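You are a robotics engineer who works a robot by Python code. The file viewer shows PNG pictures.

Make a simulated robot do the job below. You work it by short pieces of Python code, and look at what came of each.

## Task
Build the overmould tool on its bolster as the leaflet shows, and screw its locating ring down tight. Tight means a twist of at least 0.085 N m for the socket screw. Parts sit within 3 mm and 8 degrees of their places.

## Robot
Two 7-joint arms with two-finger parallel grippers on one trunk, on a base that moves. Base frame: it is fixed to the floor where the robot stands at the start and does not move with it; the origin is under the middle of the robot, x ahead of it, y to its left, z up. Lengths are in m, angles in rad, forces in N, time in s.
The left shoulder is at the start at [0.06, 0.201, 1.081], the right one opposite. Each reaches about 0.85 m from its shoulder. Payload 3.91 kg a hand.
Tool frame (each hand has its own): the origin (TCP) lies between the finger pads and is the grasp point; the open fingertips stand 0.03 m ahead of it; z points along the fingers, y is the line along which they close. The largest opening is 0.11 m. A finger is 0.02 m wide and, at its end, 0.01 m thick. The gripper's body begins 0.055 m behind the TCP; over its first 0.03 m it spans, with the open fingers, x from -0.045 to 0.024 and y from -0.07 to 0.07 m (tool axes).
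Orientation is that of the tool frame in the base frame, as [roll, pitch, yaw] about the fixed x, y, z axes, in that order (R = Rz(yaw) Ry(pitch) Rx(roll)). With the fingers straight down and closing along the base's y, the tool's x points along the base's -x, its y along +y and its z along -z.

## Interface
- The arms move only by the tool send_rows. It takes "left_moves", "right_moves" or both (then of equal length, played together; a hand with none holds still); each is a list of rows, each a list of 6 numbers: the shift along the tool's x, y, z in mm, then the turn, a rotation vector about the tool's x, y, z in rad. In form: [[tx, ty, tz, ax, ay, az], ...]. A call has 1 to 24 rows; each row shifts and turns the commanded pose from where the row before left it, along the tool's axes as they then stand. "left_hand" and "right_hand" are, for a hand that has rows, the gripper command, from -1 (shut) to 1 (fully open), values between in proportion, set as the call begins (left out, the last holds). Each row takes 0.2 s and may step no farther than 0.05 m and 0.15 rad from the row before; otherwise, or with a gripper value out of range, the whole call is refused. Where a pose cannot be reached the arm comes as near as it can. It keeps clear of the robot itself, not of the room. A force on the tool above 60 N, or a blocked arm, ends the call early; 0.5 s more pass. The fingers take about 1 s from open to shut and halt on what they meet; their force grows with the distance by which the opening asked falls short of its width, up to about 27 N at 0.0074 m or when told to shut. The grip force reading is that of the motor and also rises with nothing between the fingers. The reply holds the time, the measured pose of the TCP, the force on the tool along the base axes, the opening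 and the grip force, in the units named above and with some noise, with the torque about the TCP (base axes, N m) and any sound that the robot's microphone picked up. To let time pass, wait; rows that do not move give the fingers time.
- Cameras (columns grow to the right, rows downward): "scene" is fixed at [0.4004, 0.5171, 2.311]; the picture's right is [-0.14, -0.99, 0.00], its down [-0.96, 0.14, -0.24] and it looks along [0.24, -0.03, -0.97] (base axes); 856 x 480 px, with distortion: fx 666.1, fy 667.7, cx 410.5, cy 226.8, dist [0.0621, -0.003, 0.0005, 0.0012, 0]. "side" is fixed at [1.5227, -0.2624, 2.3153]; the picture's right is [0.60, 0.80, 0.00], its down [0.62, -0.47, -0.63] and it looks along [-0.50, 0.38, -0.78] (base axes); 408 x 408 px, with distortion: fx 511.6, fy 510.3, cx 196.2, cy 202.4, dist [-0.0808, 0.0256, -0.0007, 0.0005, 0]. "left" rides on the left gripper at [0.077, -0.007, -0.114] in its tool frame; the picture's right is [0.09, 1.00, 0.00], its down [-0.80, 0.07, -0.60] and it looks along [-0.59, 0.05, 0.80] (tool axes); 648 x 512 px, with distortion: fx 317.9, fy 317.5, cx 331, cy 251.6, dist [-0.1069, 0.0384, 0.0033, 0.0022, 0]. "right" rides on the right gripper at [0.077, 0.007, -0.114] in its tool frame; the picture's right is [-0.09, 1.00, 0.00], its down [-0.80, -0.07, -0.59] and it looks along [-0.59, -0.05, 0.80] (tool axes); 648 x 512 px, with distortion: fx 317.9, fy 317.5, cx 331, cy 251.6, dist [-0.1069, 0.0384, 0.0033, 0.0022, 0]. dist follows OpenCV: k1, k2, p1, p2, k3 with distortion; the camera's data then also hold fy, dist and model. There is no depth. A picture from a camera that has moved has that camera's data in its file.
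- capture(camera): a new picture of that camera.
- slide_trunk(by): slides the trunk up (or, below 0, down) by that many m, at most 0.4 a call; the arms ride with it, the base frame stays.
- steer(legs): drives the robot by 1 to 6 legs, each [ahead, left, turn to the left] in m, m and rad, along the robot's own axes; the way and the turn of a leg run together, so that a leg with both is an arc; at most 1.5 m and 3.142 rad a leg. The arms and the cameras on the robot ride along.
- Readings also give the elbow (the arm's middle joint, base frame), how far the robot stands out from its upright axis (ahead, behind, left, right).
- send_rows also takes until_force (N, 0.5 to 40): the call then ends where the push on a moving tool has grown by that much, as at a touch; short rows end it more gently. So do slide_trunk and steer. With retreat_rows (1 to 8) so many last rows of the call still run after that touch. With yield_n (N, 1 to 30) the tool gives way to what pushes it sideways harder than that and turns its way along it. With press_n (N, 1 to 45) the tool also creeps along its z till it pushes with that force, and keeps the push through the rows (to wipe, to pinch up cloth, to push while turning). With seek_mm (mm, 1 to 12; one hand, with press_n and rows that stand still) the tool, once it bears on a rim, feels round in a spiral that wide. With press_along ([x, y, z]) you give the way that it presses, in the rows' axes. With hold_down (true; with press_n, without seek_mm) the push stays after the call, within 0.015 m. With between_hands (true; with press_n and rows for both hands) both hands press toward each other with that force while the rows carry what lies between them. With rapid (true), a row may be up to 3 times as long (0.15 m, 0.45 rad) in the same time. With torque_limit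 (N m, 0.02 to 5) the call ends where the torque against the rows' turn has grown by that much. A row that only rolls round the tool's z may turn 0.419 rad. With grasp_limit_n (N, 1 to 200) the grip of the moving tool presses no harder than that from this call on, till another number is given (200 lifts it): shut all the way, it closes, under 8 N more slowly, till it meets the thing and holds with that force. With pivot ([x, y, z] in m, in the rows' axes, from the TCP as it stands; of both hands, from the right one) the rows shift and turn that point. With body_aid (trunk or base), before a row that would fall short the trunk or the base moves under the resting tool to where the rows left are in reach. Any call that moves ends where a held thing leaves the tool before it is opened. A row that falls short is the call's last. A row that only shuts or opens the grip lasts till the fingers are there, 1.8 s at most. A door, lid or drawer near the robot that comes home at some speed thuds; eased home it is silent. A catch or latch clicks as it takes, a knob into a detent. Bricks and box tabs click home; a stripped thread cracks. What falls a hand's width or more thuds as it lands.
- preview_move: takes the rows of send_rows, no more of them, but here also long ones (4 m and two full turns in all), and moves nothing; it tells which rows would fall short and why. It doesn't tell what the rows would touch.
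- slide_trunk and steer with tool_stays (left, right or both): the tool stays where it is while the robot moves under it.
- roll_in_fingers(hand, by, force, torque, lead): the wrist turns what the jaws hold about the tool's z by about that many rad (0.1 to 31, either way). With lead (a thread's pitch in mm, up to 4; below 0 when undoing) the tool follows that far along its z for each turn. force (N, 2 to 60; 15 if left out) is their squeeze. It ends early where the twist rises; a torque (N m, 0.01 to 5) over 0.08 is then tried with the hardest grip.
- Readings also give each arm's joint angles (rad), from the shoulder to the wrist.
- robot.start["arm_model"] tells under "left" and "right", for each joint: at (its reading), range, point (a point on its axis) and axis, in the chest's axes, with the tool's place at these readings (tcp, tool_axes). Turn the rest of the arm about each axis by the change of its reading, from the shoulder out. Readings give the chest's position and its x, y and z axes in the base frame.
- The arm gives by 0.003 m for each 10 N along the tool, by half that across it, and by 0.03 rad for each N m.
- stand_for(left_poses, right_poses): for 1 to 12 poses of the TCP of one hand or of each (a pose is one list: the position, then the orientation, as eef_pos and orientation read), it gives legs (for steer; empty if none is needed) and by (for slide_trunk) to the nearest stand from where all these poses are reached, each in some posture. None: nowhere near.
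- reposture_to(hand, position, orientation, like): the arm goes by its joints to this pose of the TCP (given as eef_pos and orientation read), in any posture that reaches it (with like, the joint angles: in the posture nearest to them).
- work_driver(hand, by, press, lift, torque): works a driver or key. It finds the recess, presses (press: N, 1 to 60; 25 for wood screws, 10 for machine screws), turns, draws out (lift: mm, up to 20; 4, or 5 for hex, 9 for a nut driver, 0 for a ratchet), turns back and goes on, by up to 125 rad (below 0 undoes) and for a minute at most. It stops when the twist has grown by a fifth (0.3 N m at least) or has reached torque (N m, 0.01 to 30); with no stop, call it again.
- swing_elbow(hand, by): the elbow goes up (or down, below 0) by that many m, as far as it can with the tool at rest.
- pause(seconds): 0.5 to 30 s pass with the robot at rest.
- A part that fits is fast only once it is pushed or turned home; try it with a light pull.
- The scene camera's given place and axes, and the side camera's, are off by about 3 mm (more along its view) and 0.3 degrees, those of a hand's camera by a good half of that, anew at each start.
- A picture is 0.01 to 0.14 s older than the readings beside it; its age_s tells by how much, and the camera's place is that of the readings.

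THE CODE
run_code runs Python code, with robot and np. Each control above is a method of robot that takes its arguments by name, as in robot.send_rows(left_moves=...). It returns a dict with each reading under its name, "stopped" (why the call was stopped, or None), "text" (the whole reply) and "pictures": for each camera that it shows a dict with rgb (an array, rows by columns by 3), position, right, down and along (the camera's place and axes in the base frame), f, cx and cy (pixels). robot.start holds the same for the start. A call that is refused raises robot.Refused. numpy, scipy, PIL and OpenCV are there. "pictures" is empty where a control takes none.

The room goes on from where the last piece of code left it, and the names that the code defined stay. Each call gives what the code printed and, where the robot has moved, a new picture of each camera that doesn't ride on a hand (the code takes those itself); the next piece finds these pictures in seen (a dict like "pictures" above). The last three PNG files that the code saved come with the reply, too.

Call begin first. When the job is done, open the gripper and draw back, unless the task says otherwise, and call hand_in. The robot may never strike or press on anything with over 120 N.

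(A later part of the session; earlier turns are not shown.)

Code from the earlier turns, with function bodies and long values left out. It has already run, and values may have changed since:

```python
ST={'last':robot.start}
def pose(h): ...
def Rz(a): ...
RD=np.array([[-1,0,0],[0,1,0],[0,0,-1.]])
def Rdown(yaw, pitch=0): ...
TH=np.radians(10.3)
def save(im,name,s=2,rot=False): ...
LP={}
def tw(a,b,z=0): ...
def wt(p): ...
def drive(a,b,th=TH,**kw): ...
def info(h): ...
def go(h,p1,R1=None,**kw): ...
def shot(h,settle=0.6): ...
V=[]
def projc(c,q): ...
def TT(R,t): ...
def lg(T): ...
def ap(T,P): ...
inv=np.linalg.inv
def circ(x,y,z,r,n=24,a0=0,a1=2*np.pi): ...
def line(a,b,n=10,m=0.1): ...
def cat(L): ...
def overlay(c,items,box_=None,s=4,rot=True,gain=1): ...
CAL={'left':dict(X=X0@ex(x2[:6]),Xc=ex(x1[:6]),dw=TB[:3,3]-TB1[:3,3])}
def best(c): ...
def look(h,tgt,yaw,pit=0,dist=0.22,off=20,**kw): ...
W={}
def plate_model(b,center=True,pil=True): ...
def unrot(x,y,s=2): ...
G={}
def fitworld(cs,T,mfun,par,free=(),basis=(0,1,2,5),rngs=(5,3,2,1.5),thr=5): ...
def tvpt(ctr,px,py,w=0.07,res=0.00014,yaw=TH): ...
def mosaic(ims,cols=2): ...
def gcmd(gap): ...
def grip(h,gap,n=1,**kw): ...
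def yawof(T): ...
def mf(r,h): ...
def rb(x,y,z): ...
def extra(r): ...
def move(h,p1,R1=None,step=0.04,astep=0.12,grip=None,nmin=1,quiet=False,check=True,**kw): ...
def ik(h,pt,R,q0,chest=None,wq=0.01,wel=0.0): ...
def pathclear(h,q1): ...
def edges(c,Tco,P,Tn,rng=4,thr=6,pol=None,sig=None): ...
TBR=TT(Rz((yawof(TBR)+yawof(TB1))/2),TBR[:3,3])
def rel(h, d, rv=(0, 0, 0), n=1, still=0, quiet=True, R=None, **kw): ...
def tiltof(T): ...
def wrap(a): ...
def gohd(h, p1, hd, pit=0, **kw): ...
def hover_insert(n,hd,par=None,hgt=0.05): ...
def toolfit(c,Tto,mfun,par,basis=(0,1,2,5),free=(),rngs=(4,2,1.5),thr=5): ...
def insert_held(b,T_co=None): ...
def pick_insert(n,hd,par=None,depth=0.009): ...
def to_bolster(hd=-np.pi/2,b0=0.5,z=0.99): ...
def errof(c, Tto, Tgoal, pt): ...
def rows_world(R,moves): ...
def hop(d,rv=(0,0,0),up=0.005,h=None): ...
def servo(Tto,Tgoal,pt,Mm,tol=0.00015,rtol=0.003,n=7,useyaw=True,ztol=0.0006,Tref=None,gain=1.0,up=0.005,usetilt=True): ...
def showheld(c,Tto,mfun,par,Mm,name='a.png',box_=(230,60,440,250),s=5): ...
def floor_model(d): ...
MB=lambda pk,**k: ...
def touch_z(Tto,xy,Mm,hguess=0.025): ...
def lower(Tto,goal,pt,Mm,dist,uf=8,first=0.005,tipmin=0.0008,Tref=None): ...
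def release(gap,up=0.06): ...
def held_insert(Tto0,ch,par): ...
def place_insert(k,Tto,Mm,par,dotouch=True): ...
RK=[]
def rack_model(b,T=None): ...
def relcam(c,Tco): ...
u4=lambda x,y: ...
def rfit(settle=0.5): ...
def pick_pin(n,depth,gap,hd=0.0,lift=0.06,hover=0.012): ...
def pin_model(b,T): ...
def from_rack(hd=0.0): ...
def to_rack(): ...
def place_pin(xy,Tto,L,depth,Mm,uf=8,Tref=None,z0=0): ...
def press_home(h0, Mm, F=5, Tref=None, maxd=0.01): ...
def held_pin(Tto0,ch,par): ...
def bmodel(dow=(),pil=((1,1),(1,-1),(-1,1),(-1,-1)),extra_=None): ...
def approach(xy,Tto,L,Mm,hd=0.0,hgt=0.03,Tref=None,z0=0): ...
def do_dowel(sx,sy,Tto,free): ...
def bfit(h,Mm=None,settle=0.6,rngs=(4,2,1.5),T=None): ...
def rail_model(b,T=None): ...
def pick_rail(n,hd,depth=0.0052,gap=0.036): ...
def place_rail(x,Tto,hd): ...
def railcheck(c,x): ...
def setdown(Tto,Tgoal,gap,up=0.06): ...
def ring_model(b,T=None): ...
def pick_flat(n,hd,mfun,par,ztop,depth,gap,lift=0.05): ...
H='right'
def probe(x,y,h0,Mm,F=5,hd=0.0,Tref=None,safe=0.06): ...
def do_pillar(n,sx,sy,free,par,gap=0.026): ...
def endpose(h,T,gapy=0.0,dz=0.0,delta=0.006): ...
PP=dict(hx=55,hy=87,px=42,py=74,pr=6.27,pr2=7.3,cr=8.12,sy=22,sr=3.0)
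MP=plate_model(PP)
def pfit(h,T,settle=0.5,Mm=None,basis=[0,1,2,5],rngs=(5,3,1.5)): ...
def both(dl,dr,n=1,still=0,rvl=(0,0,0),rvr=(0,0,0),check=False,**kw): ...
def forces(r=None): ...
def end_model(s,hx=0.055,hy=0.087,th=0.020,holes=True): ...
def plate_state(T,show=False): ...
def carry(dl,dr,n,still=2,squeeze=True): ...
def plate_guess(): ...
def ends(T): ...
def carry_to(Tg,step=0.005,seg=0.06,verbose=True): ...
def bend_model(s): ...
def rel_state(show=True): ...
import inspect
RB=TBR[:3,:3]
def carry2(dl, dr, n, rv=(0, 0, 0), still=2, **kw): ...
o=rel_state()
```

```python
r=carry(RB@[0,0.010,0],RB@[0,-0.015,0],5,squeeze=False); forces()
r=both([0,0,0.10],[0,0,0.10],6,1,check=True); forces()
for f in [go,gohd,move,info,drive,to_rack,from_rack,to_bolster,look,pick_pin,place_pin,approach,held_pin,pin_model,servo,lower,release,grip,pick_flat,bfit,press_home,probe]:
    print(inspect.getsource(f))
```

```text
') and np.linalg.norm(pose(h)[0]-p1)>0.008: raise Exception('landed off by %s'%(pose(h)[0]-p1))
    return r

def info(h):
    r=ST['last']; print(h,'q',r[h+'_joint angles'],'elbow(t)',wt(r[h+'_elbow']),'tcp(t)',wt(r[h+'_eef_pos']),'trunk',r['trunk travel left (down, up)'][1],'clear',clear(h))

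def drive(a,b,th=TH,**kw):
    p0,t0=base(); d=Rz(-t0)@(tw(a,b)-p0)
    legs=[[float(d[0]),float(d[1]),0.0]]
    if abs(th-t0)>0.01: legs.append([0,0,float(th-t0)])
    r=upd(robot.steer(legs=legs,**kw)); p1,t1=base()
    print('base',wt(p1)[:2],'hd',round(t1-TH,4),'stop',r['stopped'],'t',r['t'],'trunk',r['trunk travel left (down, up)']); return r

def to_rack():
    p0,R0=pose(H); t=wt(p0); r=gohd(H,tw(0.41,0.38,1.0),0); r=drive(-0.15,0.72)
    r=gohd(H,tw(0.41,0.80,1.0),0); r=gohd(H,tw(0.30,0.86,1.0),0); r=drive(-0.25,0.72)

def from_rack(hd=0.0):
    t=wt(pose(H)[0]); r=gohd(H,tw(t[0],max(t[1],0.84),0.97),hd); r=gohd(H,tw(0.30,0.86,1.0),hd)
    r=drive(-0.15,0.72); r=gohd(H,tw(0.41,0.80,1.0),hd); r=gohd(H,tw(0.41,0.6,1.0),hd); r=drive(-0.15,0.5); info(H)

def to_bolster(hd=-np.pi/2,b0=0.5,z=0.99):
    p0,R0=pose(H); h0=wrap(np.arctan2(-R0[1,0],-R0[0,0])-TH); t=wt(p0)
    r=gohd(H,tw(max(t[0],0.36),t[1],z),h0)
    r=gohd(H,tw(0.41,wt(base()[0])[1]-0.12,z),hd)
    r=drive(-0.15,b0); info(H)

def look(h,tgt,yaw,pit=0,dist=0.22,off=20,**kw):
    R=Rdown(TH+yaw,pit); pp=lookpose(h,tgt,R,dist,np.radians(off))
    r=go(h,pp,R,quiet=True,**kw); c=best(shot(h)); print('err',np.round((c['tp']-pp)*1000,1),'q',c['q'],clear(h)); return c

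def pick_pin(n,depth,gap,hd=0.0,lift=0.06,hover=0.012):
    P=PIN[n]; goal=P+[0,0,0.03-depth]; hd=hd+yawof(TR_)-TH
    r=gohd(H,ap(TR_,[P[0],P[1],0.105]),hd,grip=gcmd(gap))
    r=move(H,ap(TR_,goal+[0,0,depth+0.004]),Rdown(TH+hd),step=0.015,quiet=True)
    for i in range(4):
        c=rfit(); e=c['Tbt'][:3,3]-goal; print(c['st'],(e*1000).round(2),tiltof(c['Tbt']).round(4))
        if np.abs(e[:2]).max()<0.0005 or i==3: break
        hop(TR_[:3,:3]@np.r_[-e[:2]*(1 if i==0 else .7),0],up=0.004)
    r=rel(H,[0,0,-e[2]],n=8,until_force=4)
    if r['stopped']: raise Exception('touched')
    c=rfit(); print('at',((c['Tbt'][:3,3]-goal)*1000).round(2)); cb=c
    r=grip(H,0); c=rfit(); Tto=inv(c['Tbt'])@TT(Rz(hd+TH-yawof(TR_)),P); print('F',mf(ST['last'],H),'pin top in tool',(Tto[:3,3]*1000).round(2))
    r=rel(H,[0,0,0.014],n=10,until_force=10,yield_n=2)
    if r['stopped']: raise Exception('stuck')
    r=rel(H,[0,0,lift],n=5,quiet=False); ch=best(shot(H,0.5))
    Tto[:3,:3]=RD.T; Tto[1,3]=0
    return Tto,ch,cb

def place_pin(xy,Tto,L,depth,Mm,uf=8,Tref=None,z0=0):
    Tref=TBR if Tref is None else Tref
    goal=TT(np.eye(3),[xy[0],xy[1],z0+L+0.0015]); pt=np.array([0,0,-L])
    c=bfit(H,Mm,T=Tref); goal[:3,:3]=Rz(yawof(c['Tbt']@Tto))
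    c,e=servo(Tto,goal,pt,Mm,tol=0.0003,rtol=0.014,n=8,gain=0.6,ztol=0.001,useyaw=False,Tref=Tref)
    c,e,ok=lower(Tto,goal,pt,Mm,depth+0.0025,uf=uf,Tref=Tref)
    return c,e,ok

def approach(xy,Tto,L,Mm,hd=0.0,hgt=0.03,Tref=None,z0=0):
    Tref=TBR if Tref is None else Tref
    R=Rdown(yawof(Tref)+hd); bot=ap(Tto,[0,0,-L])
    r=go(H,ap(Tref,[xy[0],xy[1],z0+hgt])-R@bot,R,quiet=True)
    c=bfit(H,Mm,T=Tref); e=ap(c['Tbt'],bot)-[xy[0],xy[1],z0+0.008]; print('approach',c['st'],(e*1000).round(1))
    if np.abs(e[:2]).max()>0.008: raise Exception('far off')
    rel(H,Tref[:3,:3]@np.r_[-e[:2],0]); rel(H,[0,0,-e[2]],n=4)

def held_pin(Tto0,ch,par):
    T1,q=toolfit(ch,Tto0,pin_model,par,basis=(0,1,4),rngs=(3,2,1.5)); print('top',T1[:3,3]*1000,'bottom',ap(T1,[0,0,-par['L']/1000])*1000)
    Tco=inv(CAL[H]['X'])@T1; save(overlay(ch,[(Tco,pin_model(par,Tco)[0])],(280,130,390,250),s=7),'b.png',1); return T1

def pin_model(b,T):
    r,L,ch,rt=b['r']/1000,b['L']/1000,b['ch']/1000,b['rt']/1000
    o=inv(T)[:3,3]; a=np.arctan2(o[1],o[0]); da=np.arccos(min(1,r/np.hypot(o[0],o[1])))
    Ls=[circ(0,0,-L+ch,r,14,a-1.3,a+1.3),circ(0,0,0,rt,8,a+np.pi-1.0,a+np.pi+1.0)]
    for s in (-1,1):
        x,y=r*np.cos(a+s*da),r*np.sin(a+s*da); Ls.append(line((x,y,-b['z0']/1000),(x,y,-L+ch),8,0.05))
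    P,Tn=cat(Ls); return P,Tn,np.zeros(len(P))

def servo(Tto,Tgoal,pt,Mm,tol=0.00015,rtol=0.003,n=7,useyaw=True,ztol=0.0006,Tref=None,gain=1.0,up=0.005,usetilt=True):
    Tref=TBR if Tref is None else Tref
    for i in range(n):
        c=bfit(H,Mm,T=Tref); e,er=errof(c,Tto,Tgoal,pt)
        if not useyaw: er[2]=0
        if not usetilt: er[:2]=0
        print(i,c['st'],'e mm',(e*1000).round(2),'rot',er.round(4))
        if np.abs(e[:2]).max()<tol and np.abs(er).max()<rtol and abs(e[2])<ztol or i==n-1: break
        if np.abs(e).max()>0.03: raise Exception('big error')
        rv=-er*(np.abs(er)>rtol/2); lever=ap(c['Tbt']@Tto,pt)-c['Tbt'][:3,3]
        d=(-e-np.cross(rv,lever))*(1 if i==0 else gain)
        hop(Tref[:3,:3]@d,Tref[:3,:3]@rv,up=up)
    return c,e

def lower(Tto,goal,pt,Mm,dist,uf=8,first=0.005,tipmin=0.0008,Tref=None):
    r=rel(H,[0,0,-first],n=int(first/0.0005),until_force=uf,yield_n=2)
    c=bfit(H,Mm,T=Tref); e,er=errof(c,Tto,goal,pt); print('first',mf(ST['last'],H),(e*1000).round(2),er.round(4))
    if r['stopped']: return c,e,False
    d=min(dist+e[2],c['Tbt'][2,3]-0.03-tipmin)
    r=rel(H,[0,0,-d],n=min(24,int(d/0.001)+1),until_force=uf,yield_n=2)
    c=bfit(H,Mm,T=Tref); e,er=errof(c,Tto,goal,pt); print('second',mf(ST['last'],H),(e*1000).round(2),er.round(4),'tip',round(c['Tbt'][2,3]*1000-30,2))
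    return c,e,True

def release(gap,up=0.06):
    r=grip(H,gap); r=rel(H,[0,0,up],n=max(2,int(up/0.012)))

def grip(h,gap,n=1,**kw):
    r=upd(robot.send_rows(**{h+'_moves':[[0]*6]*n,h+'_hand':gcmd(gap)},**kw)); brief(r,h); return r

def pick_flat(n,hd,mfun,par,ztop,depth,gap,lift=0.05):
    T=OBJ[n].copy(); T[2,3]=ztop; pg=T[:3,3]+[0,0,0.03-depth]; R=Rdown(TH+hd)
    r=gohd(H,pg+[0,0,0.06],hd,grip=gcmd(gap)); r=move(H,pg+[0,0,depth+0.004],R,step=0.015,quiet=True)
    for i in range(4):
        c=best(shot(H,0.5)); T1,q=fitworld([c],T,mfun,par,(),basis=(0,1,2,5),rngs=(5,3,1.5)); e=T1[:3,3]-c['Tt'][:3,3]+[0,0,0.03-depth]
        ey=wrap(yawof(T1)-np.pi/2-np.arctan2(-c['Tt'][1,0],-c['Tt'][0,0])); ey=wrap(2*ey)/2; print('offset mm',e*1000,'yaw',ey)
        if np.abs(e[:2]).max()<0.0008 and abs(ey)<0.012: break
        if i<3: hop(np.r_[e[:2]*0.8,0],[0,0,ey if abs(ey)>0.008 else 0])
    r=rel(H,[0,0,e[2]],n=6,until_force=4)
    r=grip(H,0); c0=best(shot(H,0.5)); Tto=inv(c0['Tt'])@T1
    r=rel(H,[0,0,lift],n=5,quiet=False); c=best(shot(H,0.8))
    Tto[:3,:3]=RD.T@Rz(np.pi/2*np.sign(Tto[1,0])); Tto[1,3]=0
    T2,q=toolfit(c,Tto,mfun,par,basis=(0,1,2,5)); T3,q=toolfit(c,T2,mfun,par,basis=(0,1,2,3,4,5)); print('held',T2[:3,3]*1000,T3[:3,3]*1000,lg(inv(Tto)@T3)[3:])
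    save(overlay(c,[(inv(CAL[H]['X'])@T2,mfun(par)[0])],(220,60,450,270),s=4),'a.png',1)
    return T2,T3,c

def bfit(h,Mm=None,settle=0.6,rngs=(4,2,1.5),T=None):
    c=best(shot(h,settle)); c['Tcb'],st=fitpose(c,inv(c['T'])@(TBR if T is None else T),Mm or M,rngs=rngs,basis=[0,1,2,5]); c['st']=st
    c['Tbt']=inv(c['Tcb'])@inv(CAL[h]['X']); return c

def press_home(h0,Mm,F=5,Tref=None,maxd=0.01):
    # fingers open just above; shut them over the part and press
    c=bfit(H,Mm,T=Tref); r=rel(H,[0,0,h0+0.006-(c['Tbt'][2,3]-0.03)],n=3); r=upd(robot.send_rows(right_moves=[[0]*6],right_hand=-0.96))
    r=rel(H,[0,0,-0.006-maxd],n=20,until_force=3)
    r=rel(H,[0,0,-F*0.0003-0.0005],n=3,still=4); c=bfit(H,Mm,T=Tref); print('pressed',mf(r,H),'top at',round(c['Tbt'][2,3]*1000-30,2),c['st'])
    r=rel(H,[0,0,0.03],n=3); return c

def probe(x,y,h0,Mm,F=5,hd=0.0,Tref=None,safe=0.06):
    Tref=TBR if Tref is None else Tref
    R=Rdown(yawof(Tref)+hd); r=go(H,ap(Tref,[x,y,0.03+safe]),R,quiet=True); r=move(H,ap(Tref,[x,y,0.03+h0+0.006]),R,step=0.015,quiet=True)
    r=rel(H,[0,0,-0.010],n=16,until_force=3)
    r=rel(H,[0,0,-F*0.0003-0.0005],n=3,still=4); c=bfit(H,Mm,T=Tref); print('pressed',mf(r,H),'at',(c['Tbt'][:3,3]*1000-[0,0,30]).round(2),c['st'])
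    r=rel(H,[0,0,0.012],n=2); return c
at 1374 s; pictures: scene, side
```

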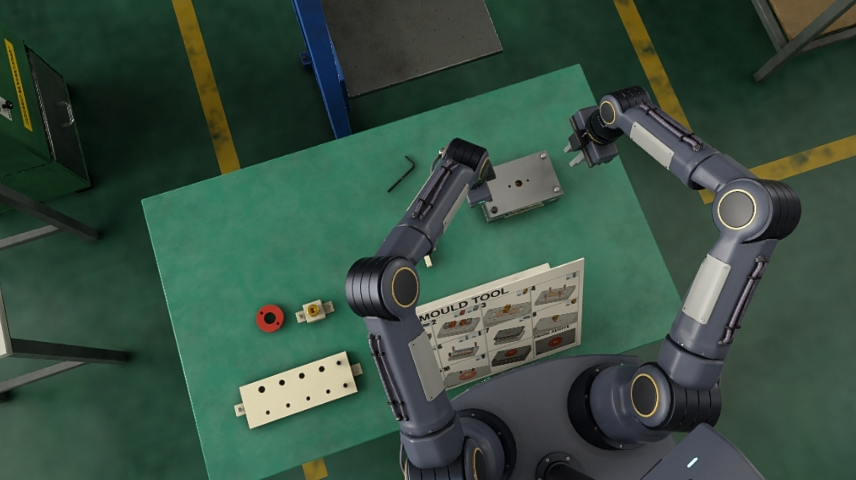

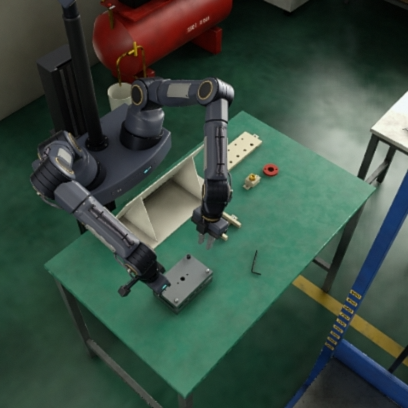

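```python
info('left'); info('right')
```

```text
left q [-0.148, 1.119, 0.433, 1.215, -0.644, 0.997, -0.81] elbow(t) [0.2126 0.6255 1.293 ] tcp(t) [0.4089 0.3749 0.9649] trunk 0.006 clear [0.127 0.144 0.123]
right q [0.342, 0.84, 0.264, 1.319, -0.408, 1.009, -1.529] elbow(t) [0.1439 0.06   1.325 ] tcp(t) [0.4132 0.147  0.9619] trunk 0.006 clear [0.188 0.195 0.163]
at 1374 s; pictures: none, as the robot has not moved
```

```python
r=gohd('left',tw(0.41,0.50,1.05),-1.0); info('left')
r=gohd('left',tw(0.38,0.70,1.10),-0.4); info('left')
r=gohd('left',tw(0.30,0.85,1.14),0); info('left')
r=go('left',rb(0.24,0.52,1.17),Rdown(TH),quiet=True); info('left')
r=gohd(H,tw(0.41,0.2,1.0),0.7); info(H)
r=drive(-0.15,0.5)
r=gohd(H,tw(0.41,0.26,0.95),0.0); info(H)
TP=TBR@TT(np.eye(3),[0,0,0.030])
c=pfit(H,TP); print(c['stp'], (lg(inv(TP)@c['T']@c['Tcp'])*1000).round(2))
save(overlay(c,[(c['Tcp'],MP[0])],(130,60,520,400),s=2.5),'a.png',1)
```

```text
left q [-0.122, 0.85, 0.295, 1.271, -0.586, 1.23, -0.407] elbow(t) [0.1641 0.6683 1.3626] tcp(t) [0.4095 0.5016 1.0513] trunk 0.006 clear [0.173 0.201 0.137]
left q [0.143, 0.538, 0.15, 1.395, -0.45, 1.237, -0.251] elbow(t) [0.0821 0.7428 1.4038] tcp(t) [0.3772 0.6985 1.0993] trunk 0.006 clear [0.209 0.231 0.151]
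left q [0.38, 0.321, 0.017, 1.408, -0.347, 1.297, -0.286] elbow(t) [0.01   0.7687 1.4284] tcp(t) [0.3007 0.8519 1.1402] trunk 0.006 clear [0.215 0.286 0.163]
left q [0.663, -0.096, -0.215, 1.695, -0.244, 1.274, -0.831] elbow(t) [-0.1146  0.7159  1.4641] tcp(t) [0.0895 0.9389 1.1679] trunk 0.006 clear [0.215 0.363 0.234]
right q [-0.031, 0.784, -0.037, 1.375, -0.384, 1.012, -0.49] elbow(t) [0.146  0.1412 1.3708] tcp(t) [0.4083 0.1981 0.9996] trunk 0.006 clear [0.19  0.183 0.141]
base [-0.1509  0.5007] hd -0.0078 stop None t 1385.6 trunk [-0.585, 0.005]
right q [-0.068, 0.871, -0.204, 1.388, -0.25, 0.887, 0.091] elbow(t) [0.1678 0.2379 1.3503] tcp(t) [0.4104 0.2593 0.9481] trunk 0.005 clear [0.168 0.149 0.105]
(202, 178, 0.1) [ 0.36 -0.1  -0.16 -0.    0.    5.41]
at 1388 s; pictures: scene, side, a.png
```

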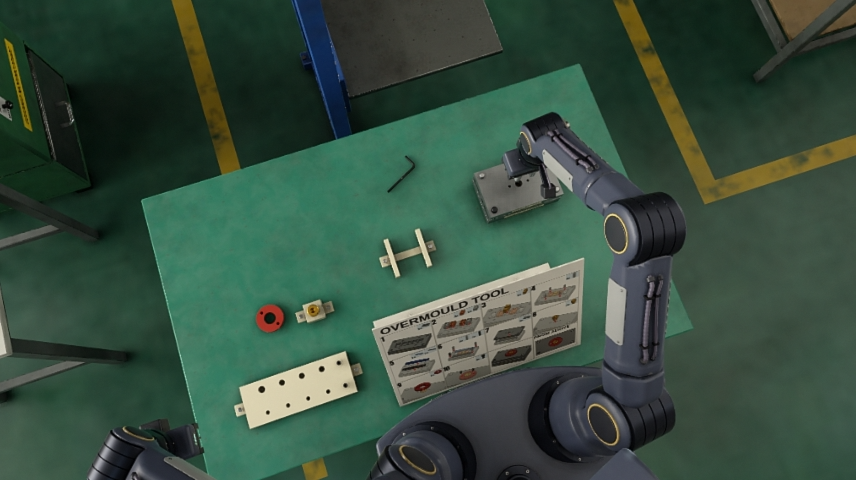

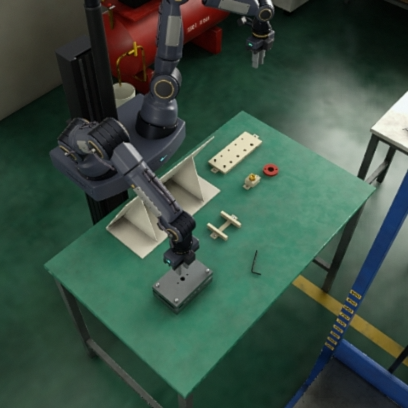

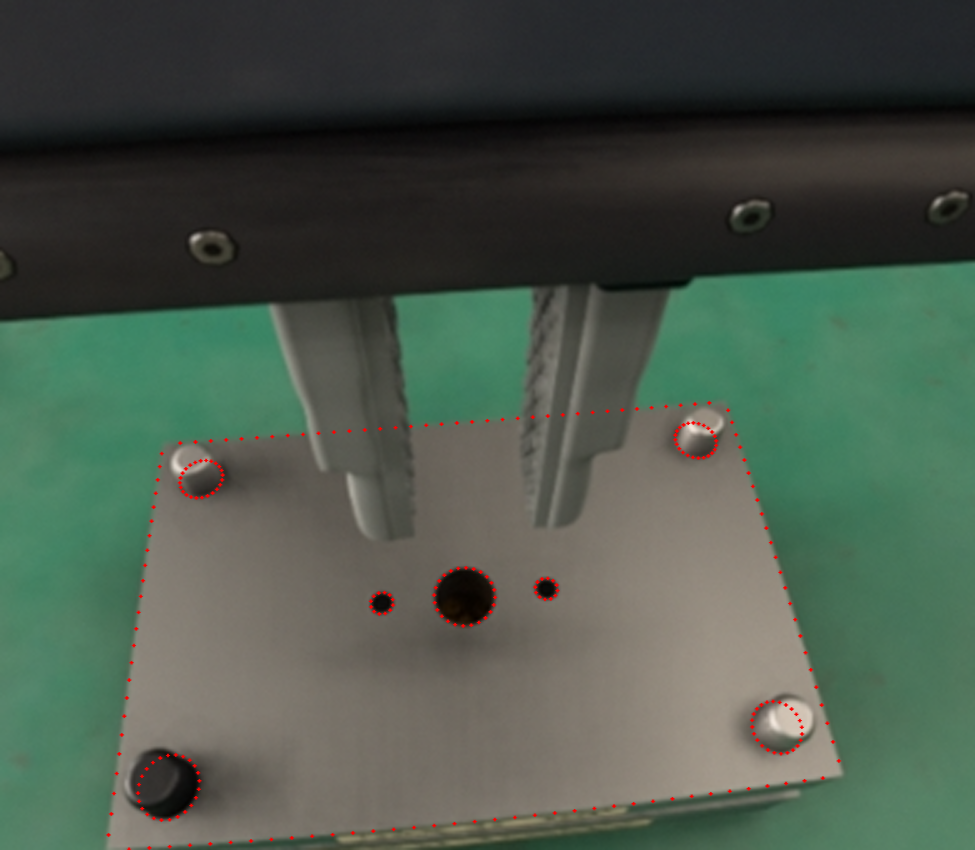

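```python
ims=[]
for c in W['sprue']+RK:
    u=projc(c,ap(inv(c['T']),np.array([G['spr']])))[0]; print(u, c['T'][:3,3])
    x,y=u.astype(int)
    if 50<x<598 and 50<y<462: ims.append(overlay(c,[],(x-50,y-50,x+50,y+50),s=5))
save(mosaic(ims,3),'a.png',1)
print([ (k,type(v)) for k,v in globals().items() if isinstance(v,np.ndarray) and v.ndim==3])
print(type(LP), type(V), len(V))
```

```text
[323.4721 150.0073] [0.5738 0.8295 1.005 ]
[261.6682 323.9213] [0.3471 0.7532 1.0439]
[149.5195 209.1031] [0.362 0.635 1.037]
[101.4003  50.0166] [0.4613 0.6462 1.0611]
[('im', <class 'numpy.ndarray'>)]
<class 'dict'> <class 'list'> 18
at 1388 s; pictures: a.png
```

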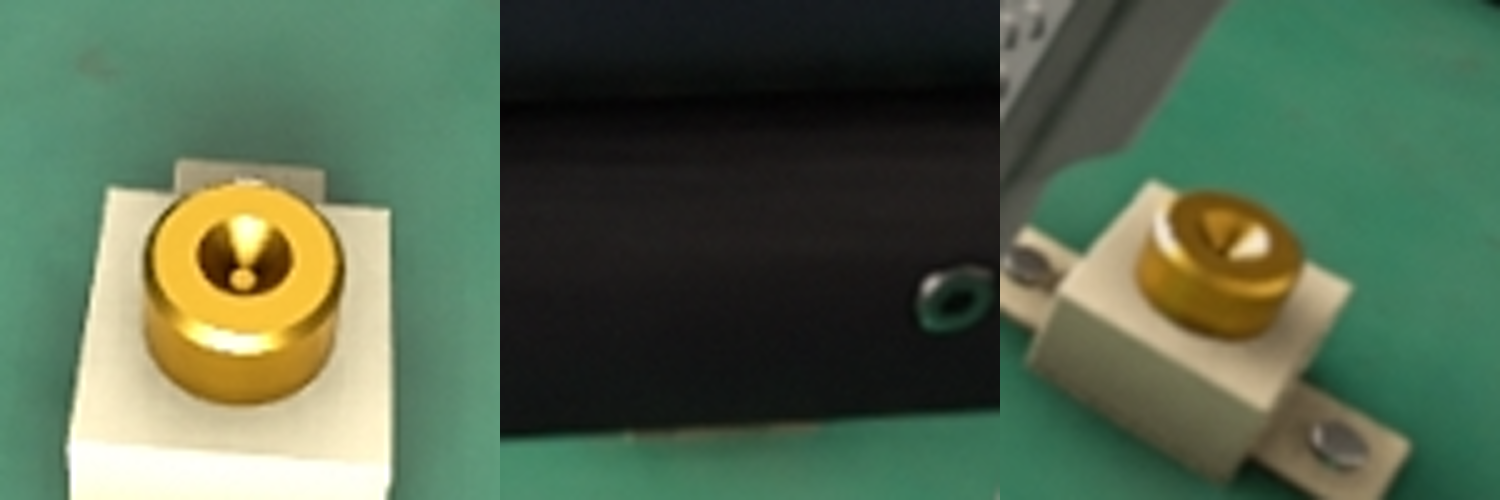

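```python
r=gohd(H,tw(0.41,0.38,1.0),0); r=drive(-0.15,0.72)
r=gohd(H,tw(0.41,0.80,1.0),0); info(H)
r=gohd(H,tw(0.30,0.80,0.96),0,grip=gcmd(0.06)); info(H)
SV=[]
for hd,dz in ((0.0,0.06),(-0.9,0.06),(0.7,0.06)):
    r=gohd(H,np.array(G['spr'])+[0,0,0.03+dz-0.035],hd); info(H); SV.append(best(shot(H,0.6)))
def spr_model(b,T):
    r,ch,rt,rc,h=[b[k]/1000 for k in ('r','ch','rt','rc','h')]
    o=inv(T)[:3,3]; a=np.arctan2(o[1],o[0]); da=np.arccos(min(1,r/np.hypot(o[0],o[1])))
    Ls=[circ(0,0,0,rc,20),circ(0,0,0,rt,12,a-1.2,a+1.2),circ(0,0,-ch,r,16,a+np.pi-1.5,a+np.pi+1.5),circ(0,0,-h,r,16,a-1.2,a+1.2)]
    for s in (-1,1):
        x,y=r*np.cos(a+s*da),r*np.sin(a+s*da); Ls.append(line((x,y,-ch-0.001),(x,y,-h+0.001),5,0.05))
    P,Tn=cat(Ls); return P,Tn,np.zeros(len(P))
SPP=dict(r=13,ch=1.5,rt=11.5,rc=6,h=14)
Ts=TT(Rz(TH),G['spr'])
ims=[]
for c in SV:
    t=inv(c['T'])@Ts; x,y=projc(c,t[:3,3][None])[0].astype(int); ims.append(overlay(c,[(t,spr_model(SPP,t)[0])],(x-50,y-50,x+50,y+50),s=5))
save(mosaic(ims,3),'a.png',1)
```

```text
base [-0.1507  0.7227] hd 0.0012 stop None t 1390.4 trunk [-0.585, 0.005]
right q [-0.585, 1.162, -0.148, 0.993, -0.178, 1.169, 0.6] elbow(t) [0.1713 0.6377 1.324 ] tcp(t) [0.4095 0.8014 0.9984] trunk 0.005 clear [0.157 0.168 0.168]
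right q [-0.716, 1.014, -0.168, 1.511, -0.192, 0.833, 0.752] elbow(t) [0.1295 0.6364 1.3745] tcp(t) [0.298  0.7988 0.9587] trunk 0.005 clear [0.189 0.13  0.1  ]
right q [-0.686, 1.124, -0.187, 1.58, -0.204, 0.658, 0.766] elbow(t) [0.1458 0.6516 1.3434] tcp(t) [0.2851 0.7837 0.8918] trunk 0.005 clear [0.173 0.084 0.099]
right q [-0.817, 1.161, -0.38, 1.583, 0.112, 0.637, 1.424] elbow(t) [0.1222 0.685  1.3448] tcp(t) [0.2879 0.7826 0.8899] trunk 0.005 clear [0.181 0.086 0.09 ]
right q [-0.595, 1.11, -0.049, 1.599, -0.422, 0.663, 0.239] elbow(t) [0.1624 0.6309 1.3417] tcp(t) [0.2809 0.784  0.8891] trunk 0.005 clear [0.166 0.079 0.058]
at 1401 s; pictures: scene, side, a.png
```

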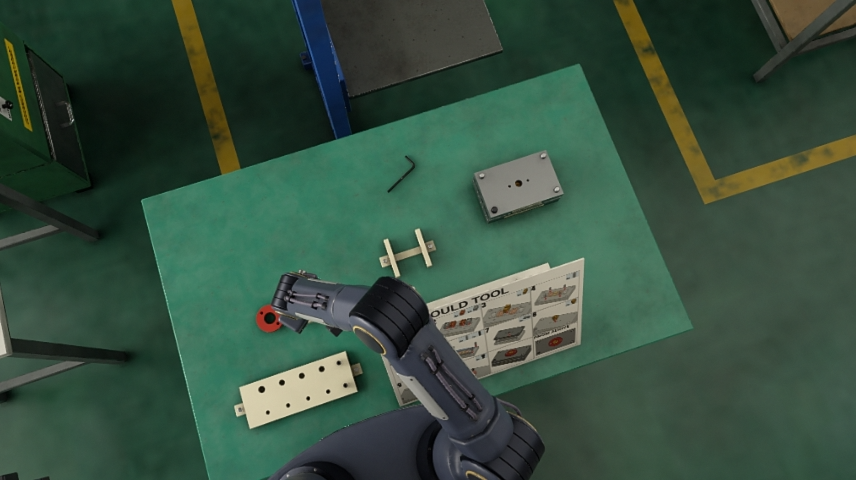

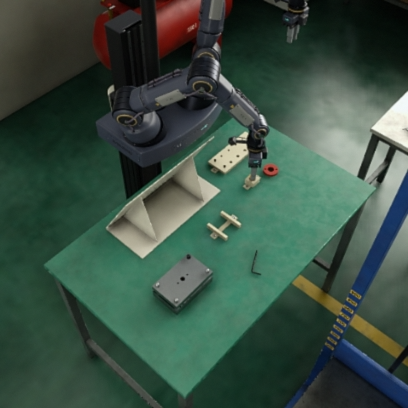

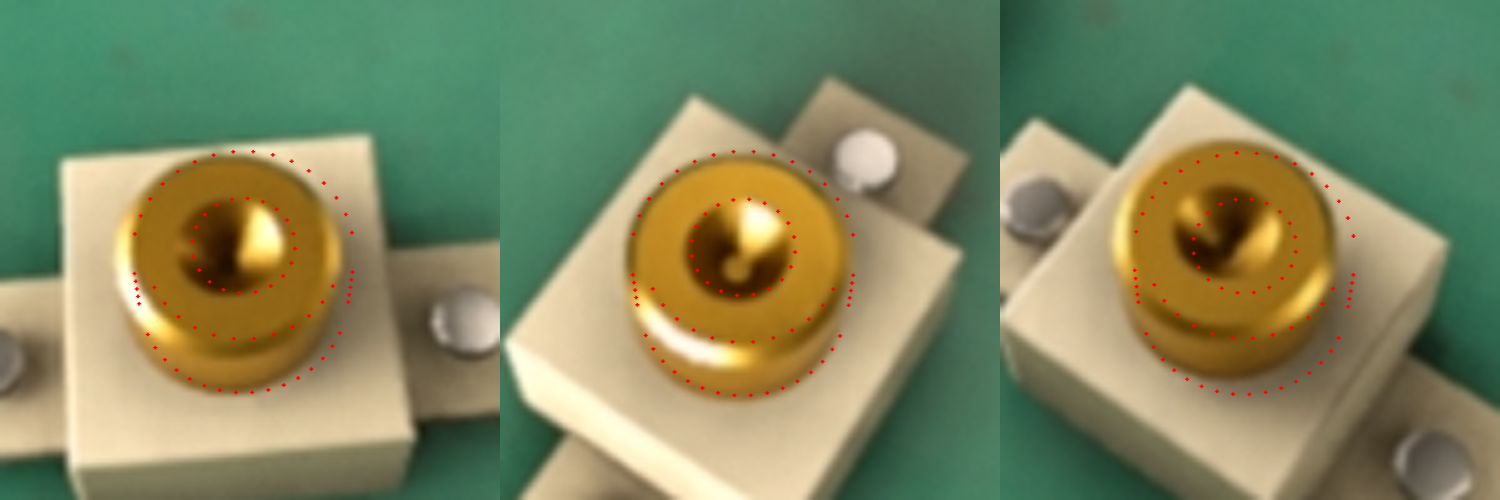

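```python
T1,q=fitworld(SV,Ts,spr_model,SPP,(),basis=(0,1,2),rngs=(5,3,2))
T1,q=fitworld(SV+W['sprue'],T1,spr_model,SPP,('r','rt','rc','h','ch'),basis=(0,1,2),rngs=(3,2,1.5))
ims=[]
for c in SV+W['sprue']:
    T2,_=fitworld([c],T1,spr_model,q,(),basis=(0,1),rngs=(3,2,1.5))
    t=inv(c['T'])@T2; x,y=projc(c,t[:3,3][None])[0].astype(int); ims.append(overlay(c,[(t,spr_model(q,t)[0])],(x-40,y-40,x+40,y+40),s=6))
save(mosaic(ims,2),'a.png',1); print(q,wt(T1[:3,3]))
```

```text
fit [0.5952 0.7094 0.837  0.1798] yaw(t) 0.0 {} n 208 good 122 med 0.47
fit [0.5958 0.7096 0.8354 0.1798] yaw(t) 0.0 {'r': 12.97, 'rt': 11.4, 'rc': 6.06, 'h': 14.06, 'ch': 2.09} n 282 good 182 med 0.39
fit [0.5955 0.7092 0.8354 0.1798] yaw(t) 0.0 {} n 68 good 61 med 0.15
fit [0.5961 0.7089 0.8354 0.1798] yaw(t) 0.0 {} n 72 good 55 med 0.21
fit [0.5956 0.71   0.8354 0.1798] yaw(t) 0.0 {} n 70 good 59 med 0.18
fit [0.5959 0.7097 0.8354 0.1798] yaw(t) 0.0 {} n 74 good 66 med 0.1
{'r': 12.97455885378459, 'ch': 2.094600204368324, 'rt': 11.401181863644743, 'rc': 6.064030501565536, 'h': 14.059929979661034} [0.2845 0.7864 0.8354]
at 1401 s; pictures: a.png
```

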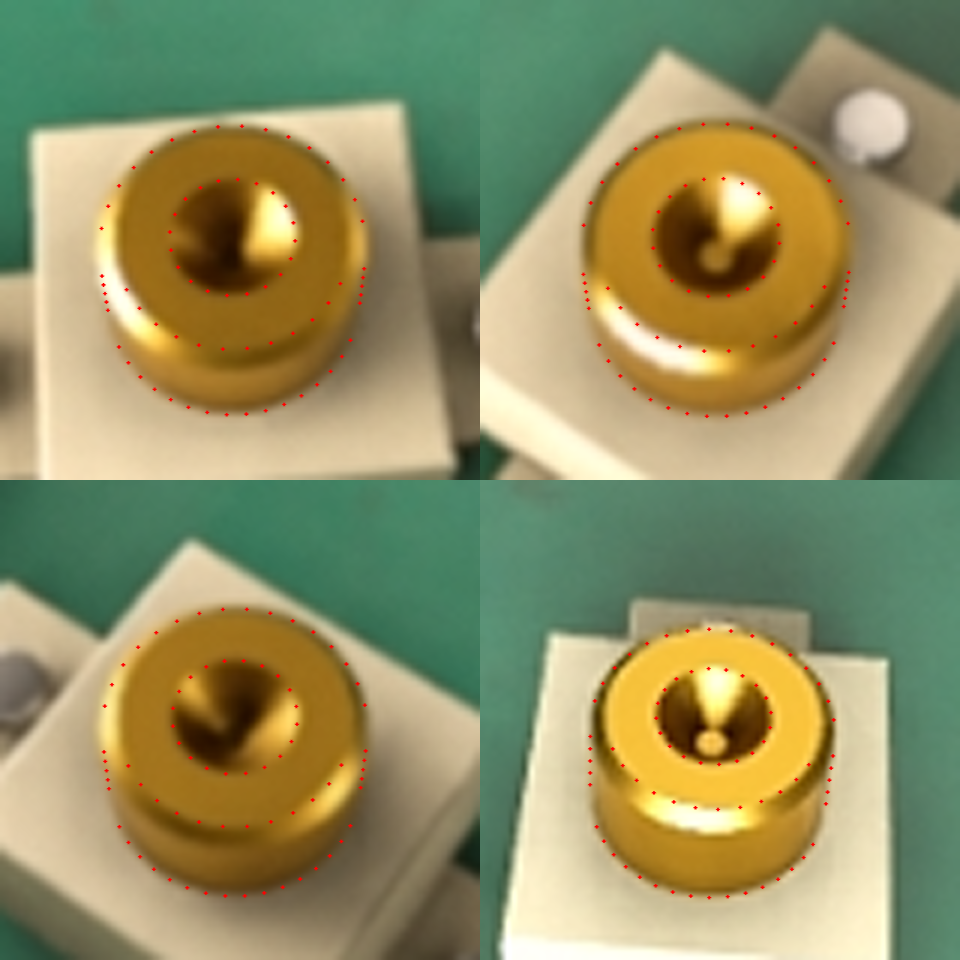

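```python
SPP=q; TS=T1.copy(); depth=0.0105
r=gohd(H,TS[:3,3]+[0,0,0.055],0.0,grip=gcmd(0.04))
r=move(H,TS[:3,3]+[0,0,0.034],Rdown(TH),step=0.01,quiet=True)
for i in range(4):
    c=best(shot(H,0.5)); T1,_=fitworld([c],TS,spr_model,SPP,(),basis=(0,1),rngs=(5,3,1.5)); e=T1[:3,3]-c['Tt'][:3,3]+[0,0,0.03-depth]; print('offset',(e*1000).round(2),tiltof(c['Tt']))
    if np.abs(e[:2]).max()<0.0005 or i==3: break
    hop(np.r_[e[:2]*0.8,0],up=0.004)
t=inv(c['T'])@T1; save(overlay(c,[(t,spr_model(SPP,t)[0])],(250,110,420,270),s=5),'a.png',1)
```

```text
fit [0.5953 0.7094 0.8354 0.1798] yaw(t) 0.0 {} n 67 good 52 med 0.22
offset [ -0.2    1.15 -13.9 ] [0.0021 0.0031 0.1852]
fit [0.5955 0.709  0.8354 0.1798] yaw(t) 0.0 {} n 65 good 60 med 0.16
offset [  0.25  -0.32 -14.07] [0.0032 0.0029 0.1858]
at 1406 s; pictures: scene, side, a.png
```

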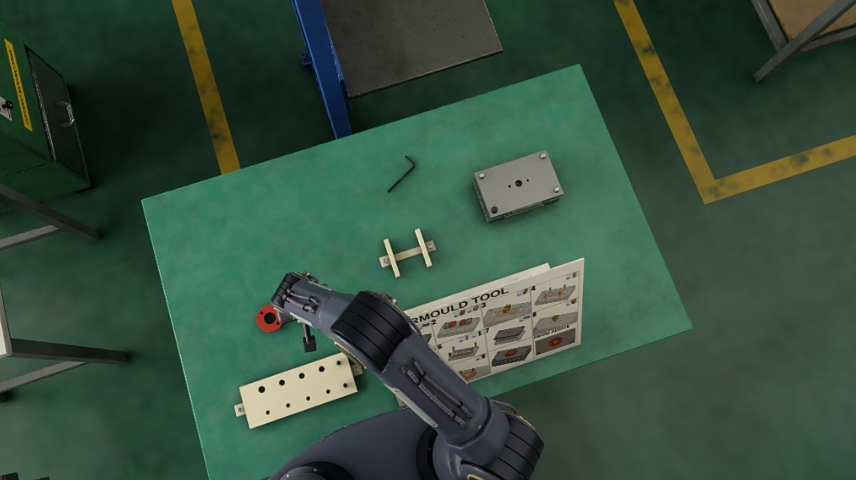

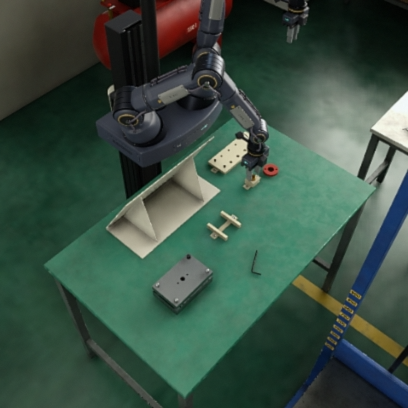

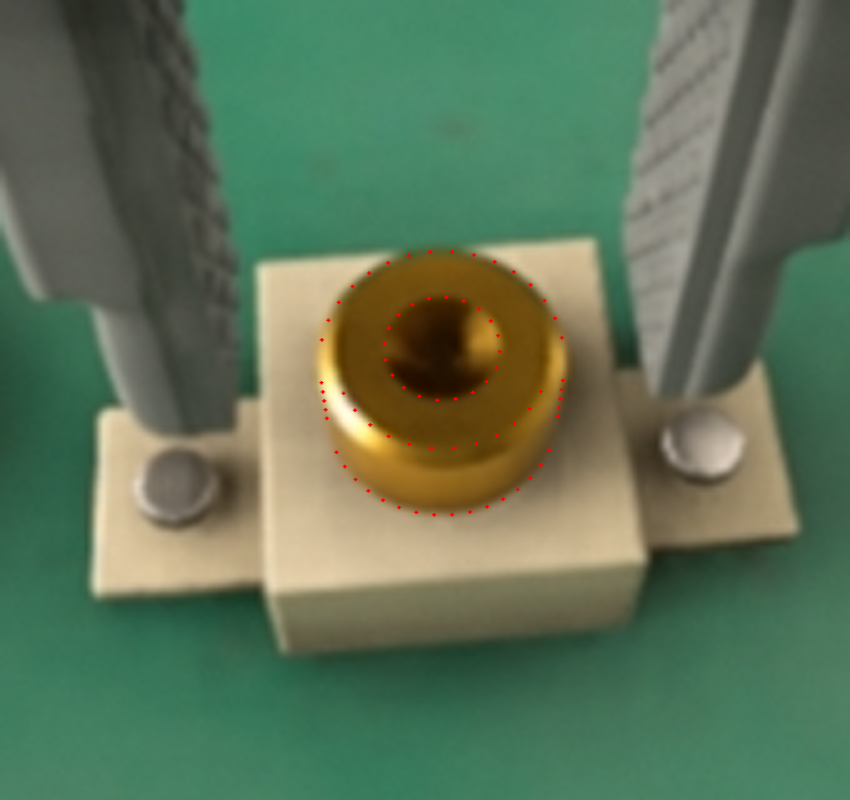

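```python
r=rel(H,[0,0,e[2]],n=8,until_force=4); print(r['stopped'])
c=best(shot(H,0.5)); T1,_=fitworld([c],TS,spr_model,SPP,(),basis=(0,1),rngs=(3,2,1.5)); print((T1[:3,3]-c['Tt'][:3,3])*1000)
r=grip(H,0); c0=best(shot(H,0.5)); print('F',mf(ST['last'],H))
T1,_=fitworld([c0],T1,spr_model,SPP,(),basis=(0,1),rngs=(3,2,1.5)); Tto0=inv(c0['Tt'])@T1; print(Tto0[:3,3]*1000)
r=rel(H,[0,0,0.024],n=16,until_force=10,yield_n=2); print(r['stopped'],mf(r,H))
if not r['stopped']:
    r=rel(H,[0,0,0.05],n=5,quiet=False)
ch=best(shot(H,0.6)); t=inv(CAL[H]['X'])@Tto0
save(overlay(ch,[(t,spr_model(SPP,t)[0])],(270,110,400,260),s=6),'a.png',1)
```

```text
None
fit [0.5951 0.7093 0.8354 0.1798] yaw(t) 0.0 {} n 60 good 49 med 0.19
[  0.9066   0.0983 -19.1872]
right t 1409.8 pos [0.5948, 0.7088, 0.8553] ori [3.141, -0.002, -2.957] F [-0.5, 0.2, 1.8] T [0.0, 0.05, -0.04] gap 0.0248 gf 27.1  
F [-1.2  -0.23  2.01]
fit [0.5953 0.7096 0.8354 0.1798] yaw(t) 0.0 {} n 61 good 49 med 0.18
[-1.3265 -0.1653 19.437 ]
None [ 0.  -0.2 -0.4]
right t 1415.2 pos [0.5949, 0.7108, 0.9276] ori [3.141, -0.002, -2.957] F [-0.8, -0.9, -1.0] T [-0.05, -0.01, 0.02] gap 0.0248 gf 26.7
at 1416 s; pictures: scene, side, a.png
```

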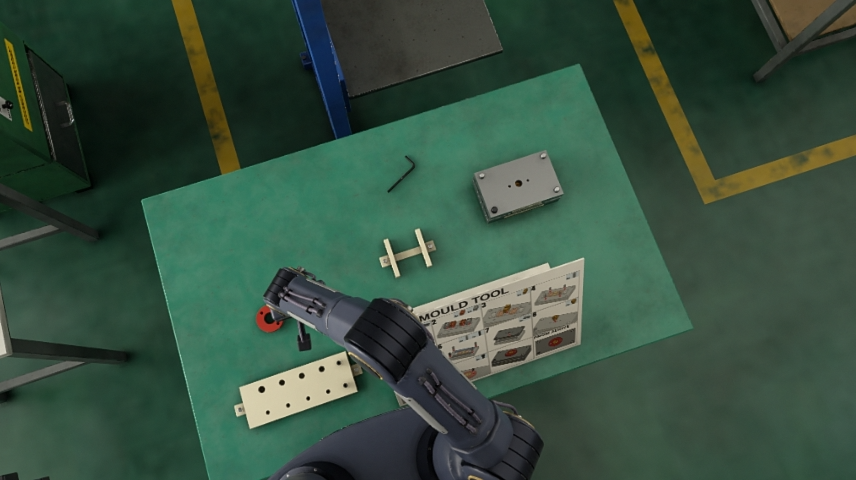

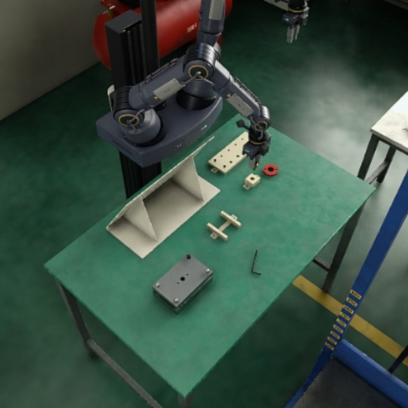

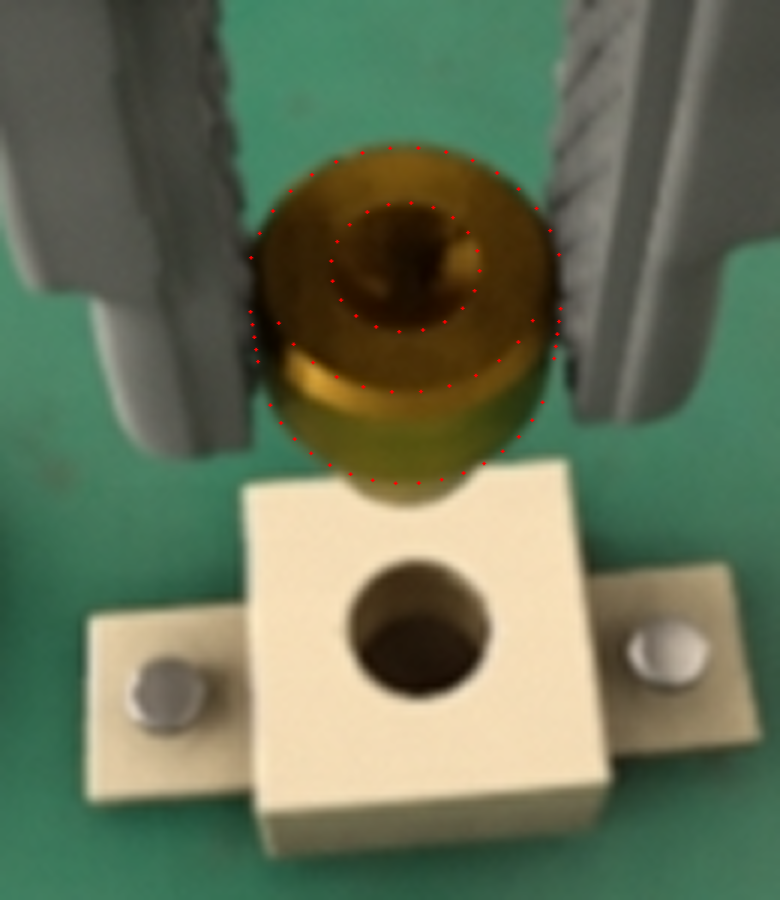

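```python
def spr_model2(b,T):
    P,Tn,pol=spr_model(b,T); o=inv(T)[:3,3]; a=np.arctan2(o[1],o[0])
    p,t=circ(0,0,-b['L']/1000,b['rs']/1000,10,a-0.75,a+0.75)
    return np.vstack([P,p]),np.vstack([Tn,t]),np.r_[pol,np.zeros(10)]
Tto0[:3,:3]=RD.T
q=dict(SPP,L=32.5,rs=7.9)
Tto,q=toolfit(ch,Tto0,spr_model2,q,basis=(0,1),free=('L',),rngs=(3,2,1.5)); print(Tto[:3,3]*1000,q)
t=inv(CAL[H]['X'])@Tto
save(overlay(ch,[(t,spr_model2(q,t)[0])],(290,140,380,240),s=9),'b.png',1)
SP2=q
r=gohd(H,tw(0.30,0.80,0.98),0); r=gohd(H,tw(0.41,0.80,1.0),0); r=gohd(H,tw(0.41,0.6,1.0),0); r=drive(-0.15,0.5); info(H)
MPT=plate_model(PP,center=True,pil=False)
r=gohd(H,tw(0.41,0.26,0.97),0); ch2=best(shot(H,0.6))
Tto2,q2=toolfit(ch2,Tto,spr_model2,q,basis=(0,1),free=('L',),rngs=(3,2,1.5)); print(Tto2[:3,3]*1000,q2)
t=inv(CAL[H]['X'])@Tto2
save(overlay(ch2,[(t,spr_model2(q2,t)[0])],(290,140,380,240),s=9),'a.png',1)
```

```text
fit [-0.0013 -0.0001  0.0194  0.    ] yaw(t) 169.7 {'L': 31.12} n 72 good 58 med 0.16
[-1.3463 -0.1408 19.437 ] {'r': 12.97455885378459, 'ch': 2.094600204368324, 'rt': 11.401181863644743, 'rc': 6.064030501565536, 'h': 14.059929979661034, 'L': 31.115554612586198, 'rs': 7.9}
base [-0.1484  0.4998] hd -0.0008 stop None t 1422.4 trunk [-0.585, 0.005]
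right q [-0.316, 0.864, -0.218, 1.365, -0.213, 0.991, 0.297] elbow(t) [0.1575 0.2961 1.3744] tcp(t) [0.4082 0.3719 0.9988] trunk 0.005 clear [0.181 0.178 0.108]
fit [-0.0014 -0.0001  0.0194  0.    ] yaw(t) 169.7 {'L': 31.02} n 73 good 59 med 0.18
[-1.3566 -0.1029 19.437 ] {'r': 12.97455885378459, 'ch': 2.094600204368324, 'rt': 11.401181863644743, 'rc': 6.064030501565536, 'h': 14.059929979661034, 'L': 31.021536184245296, 'rs': 7.9}
at 1425 s; pictures: scene, side, b.png, a.png
```

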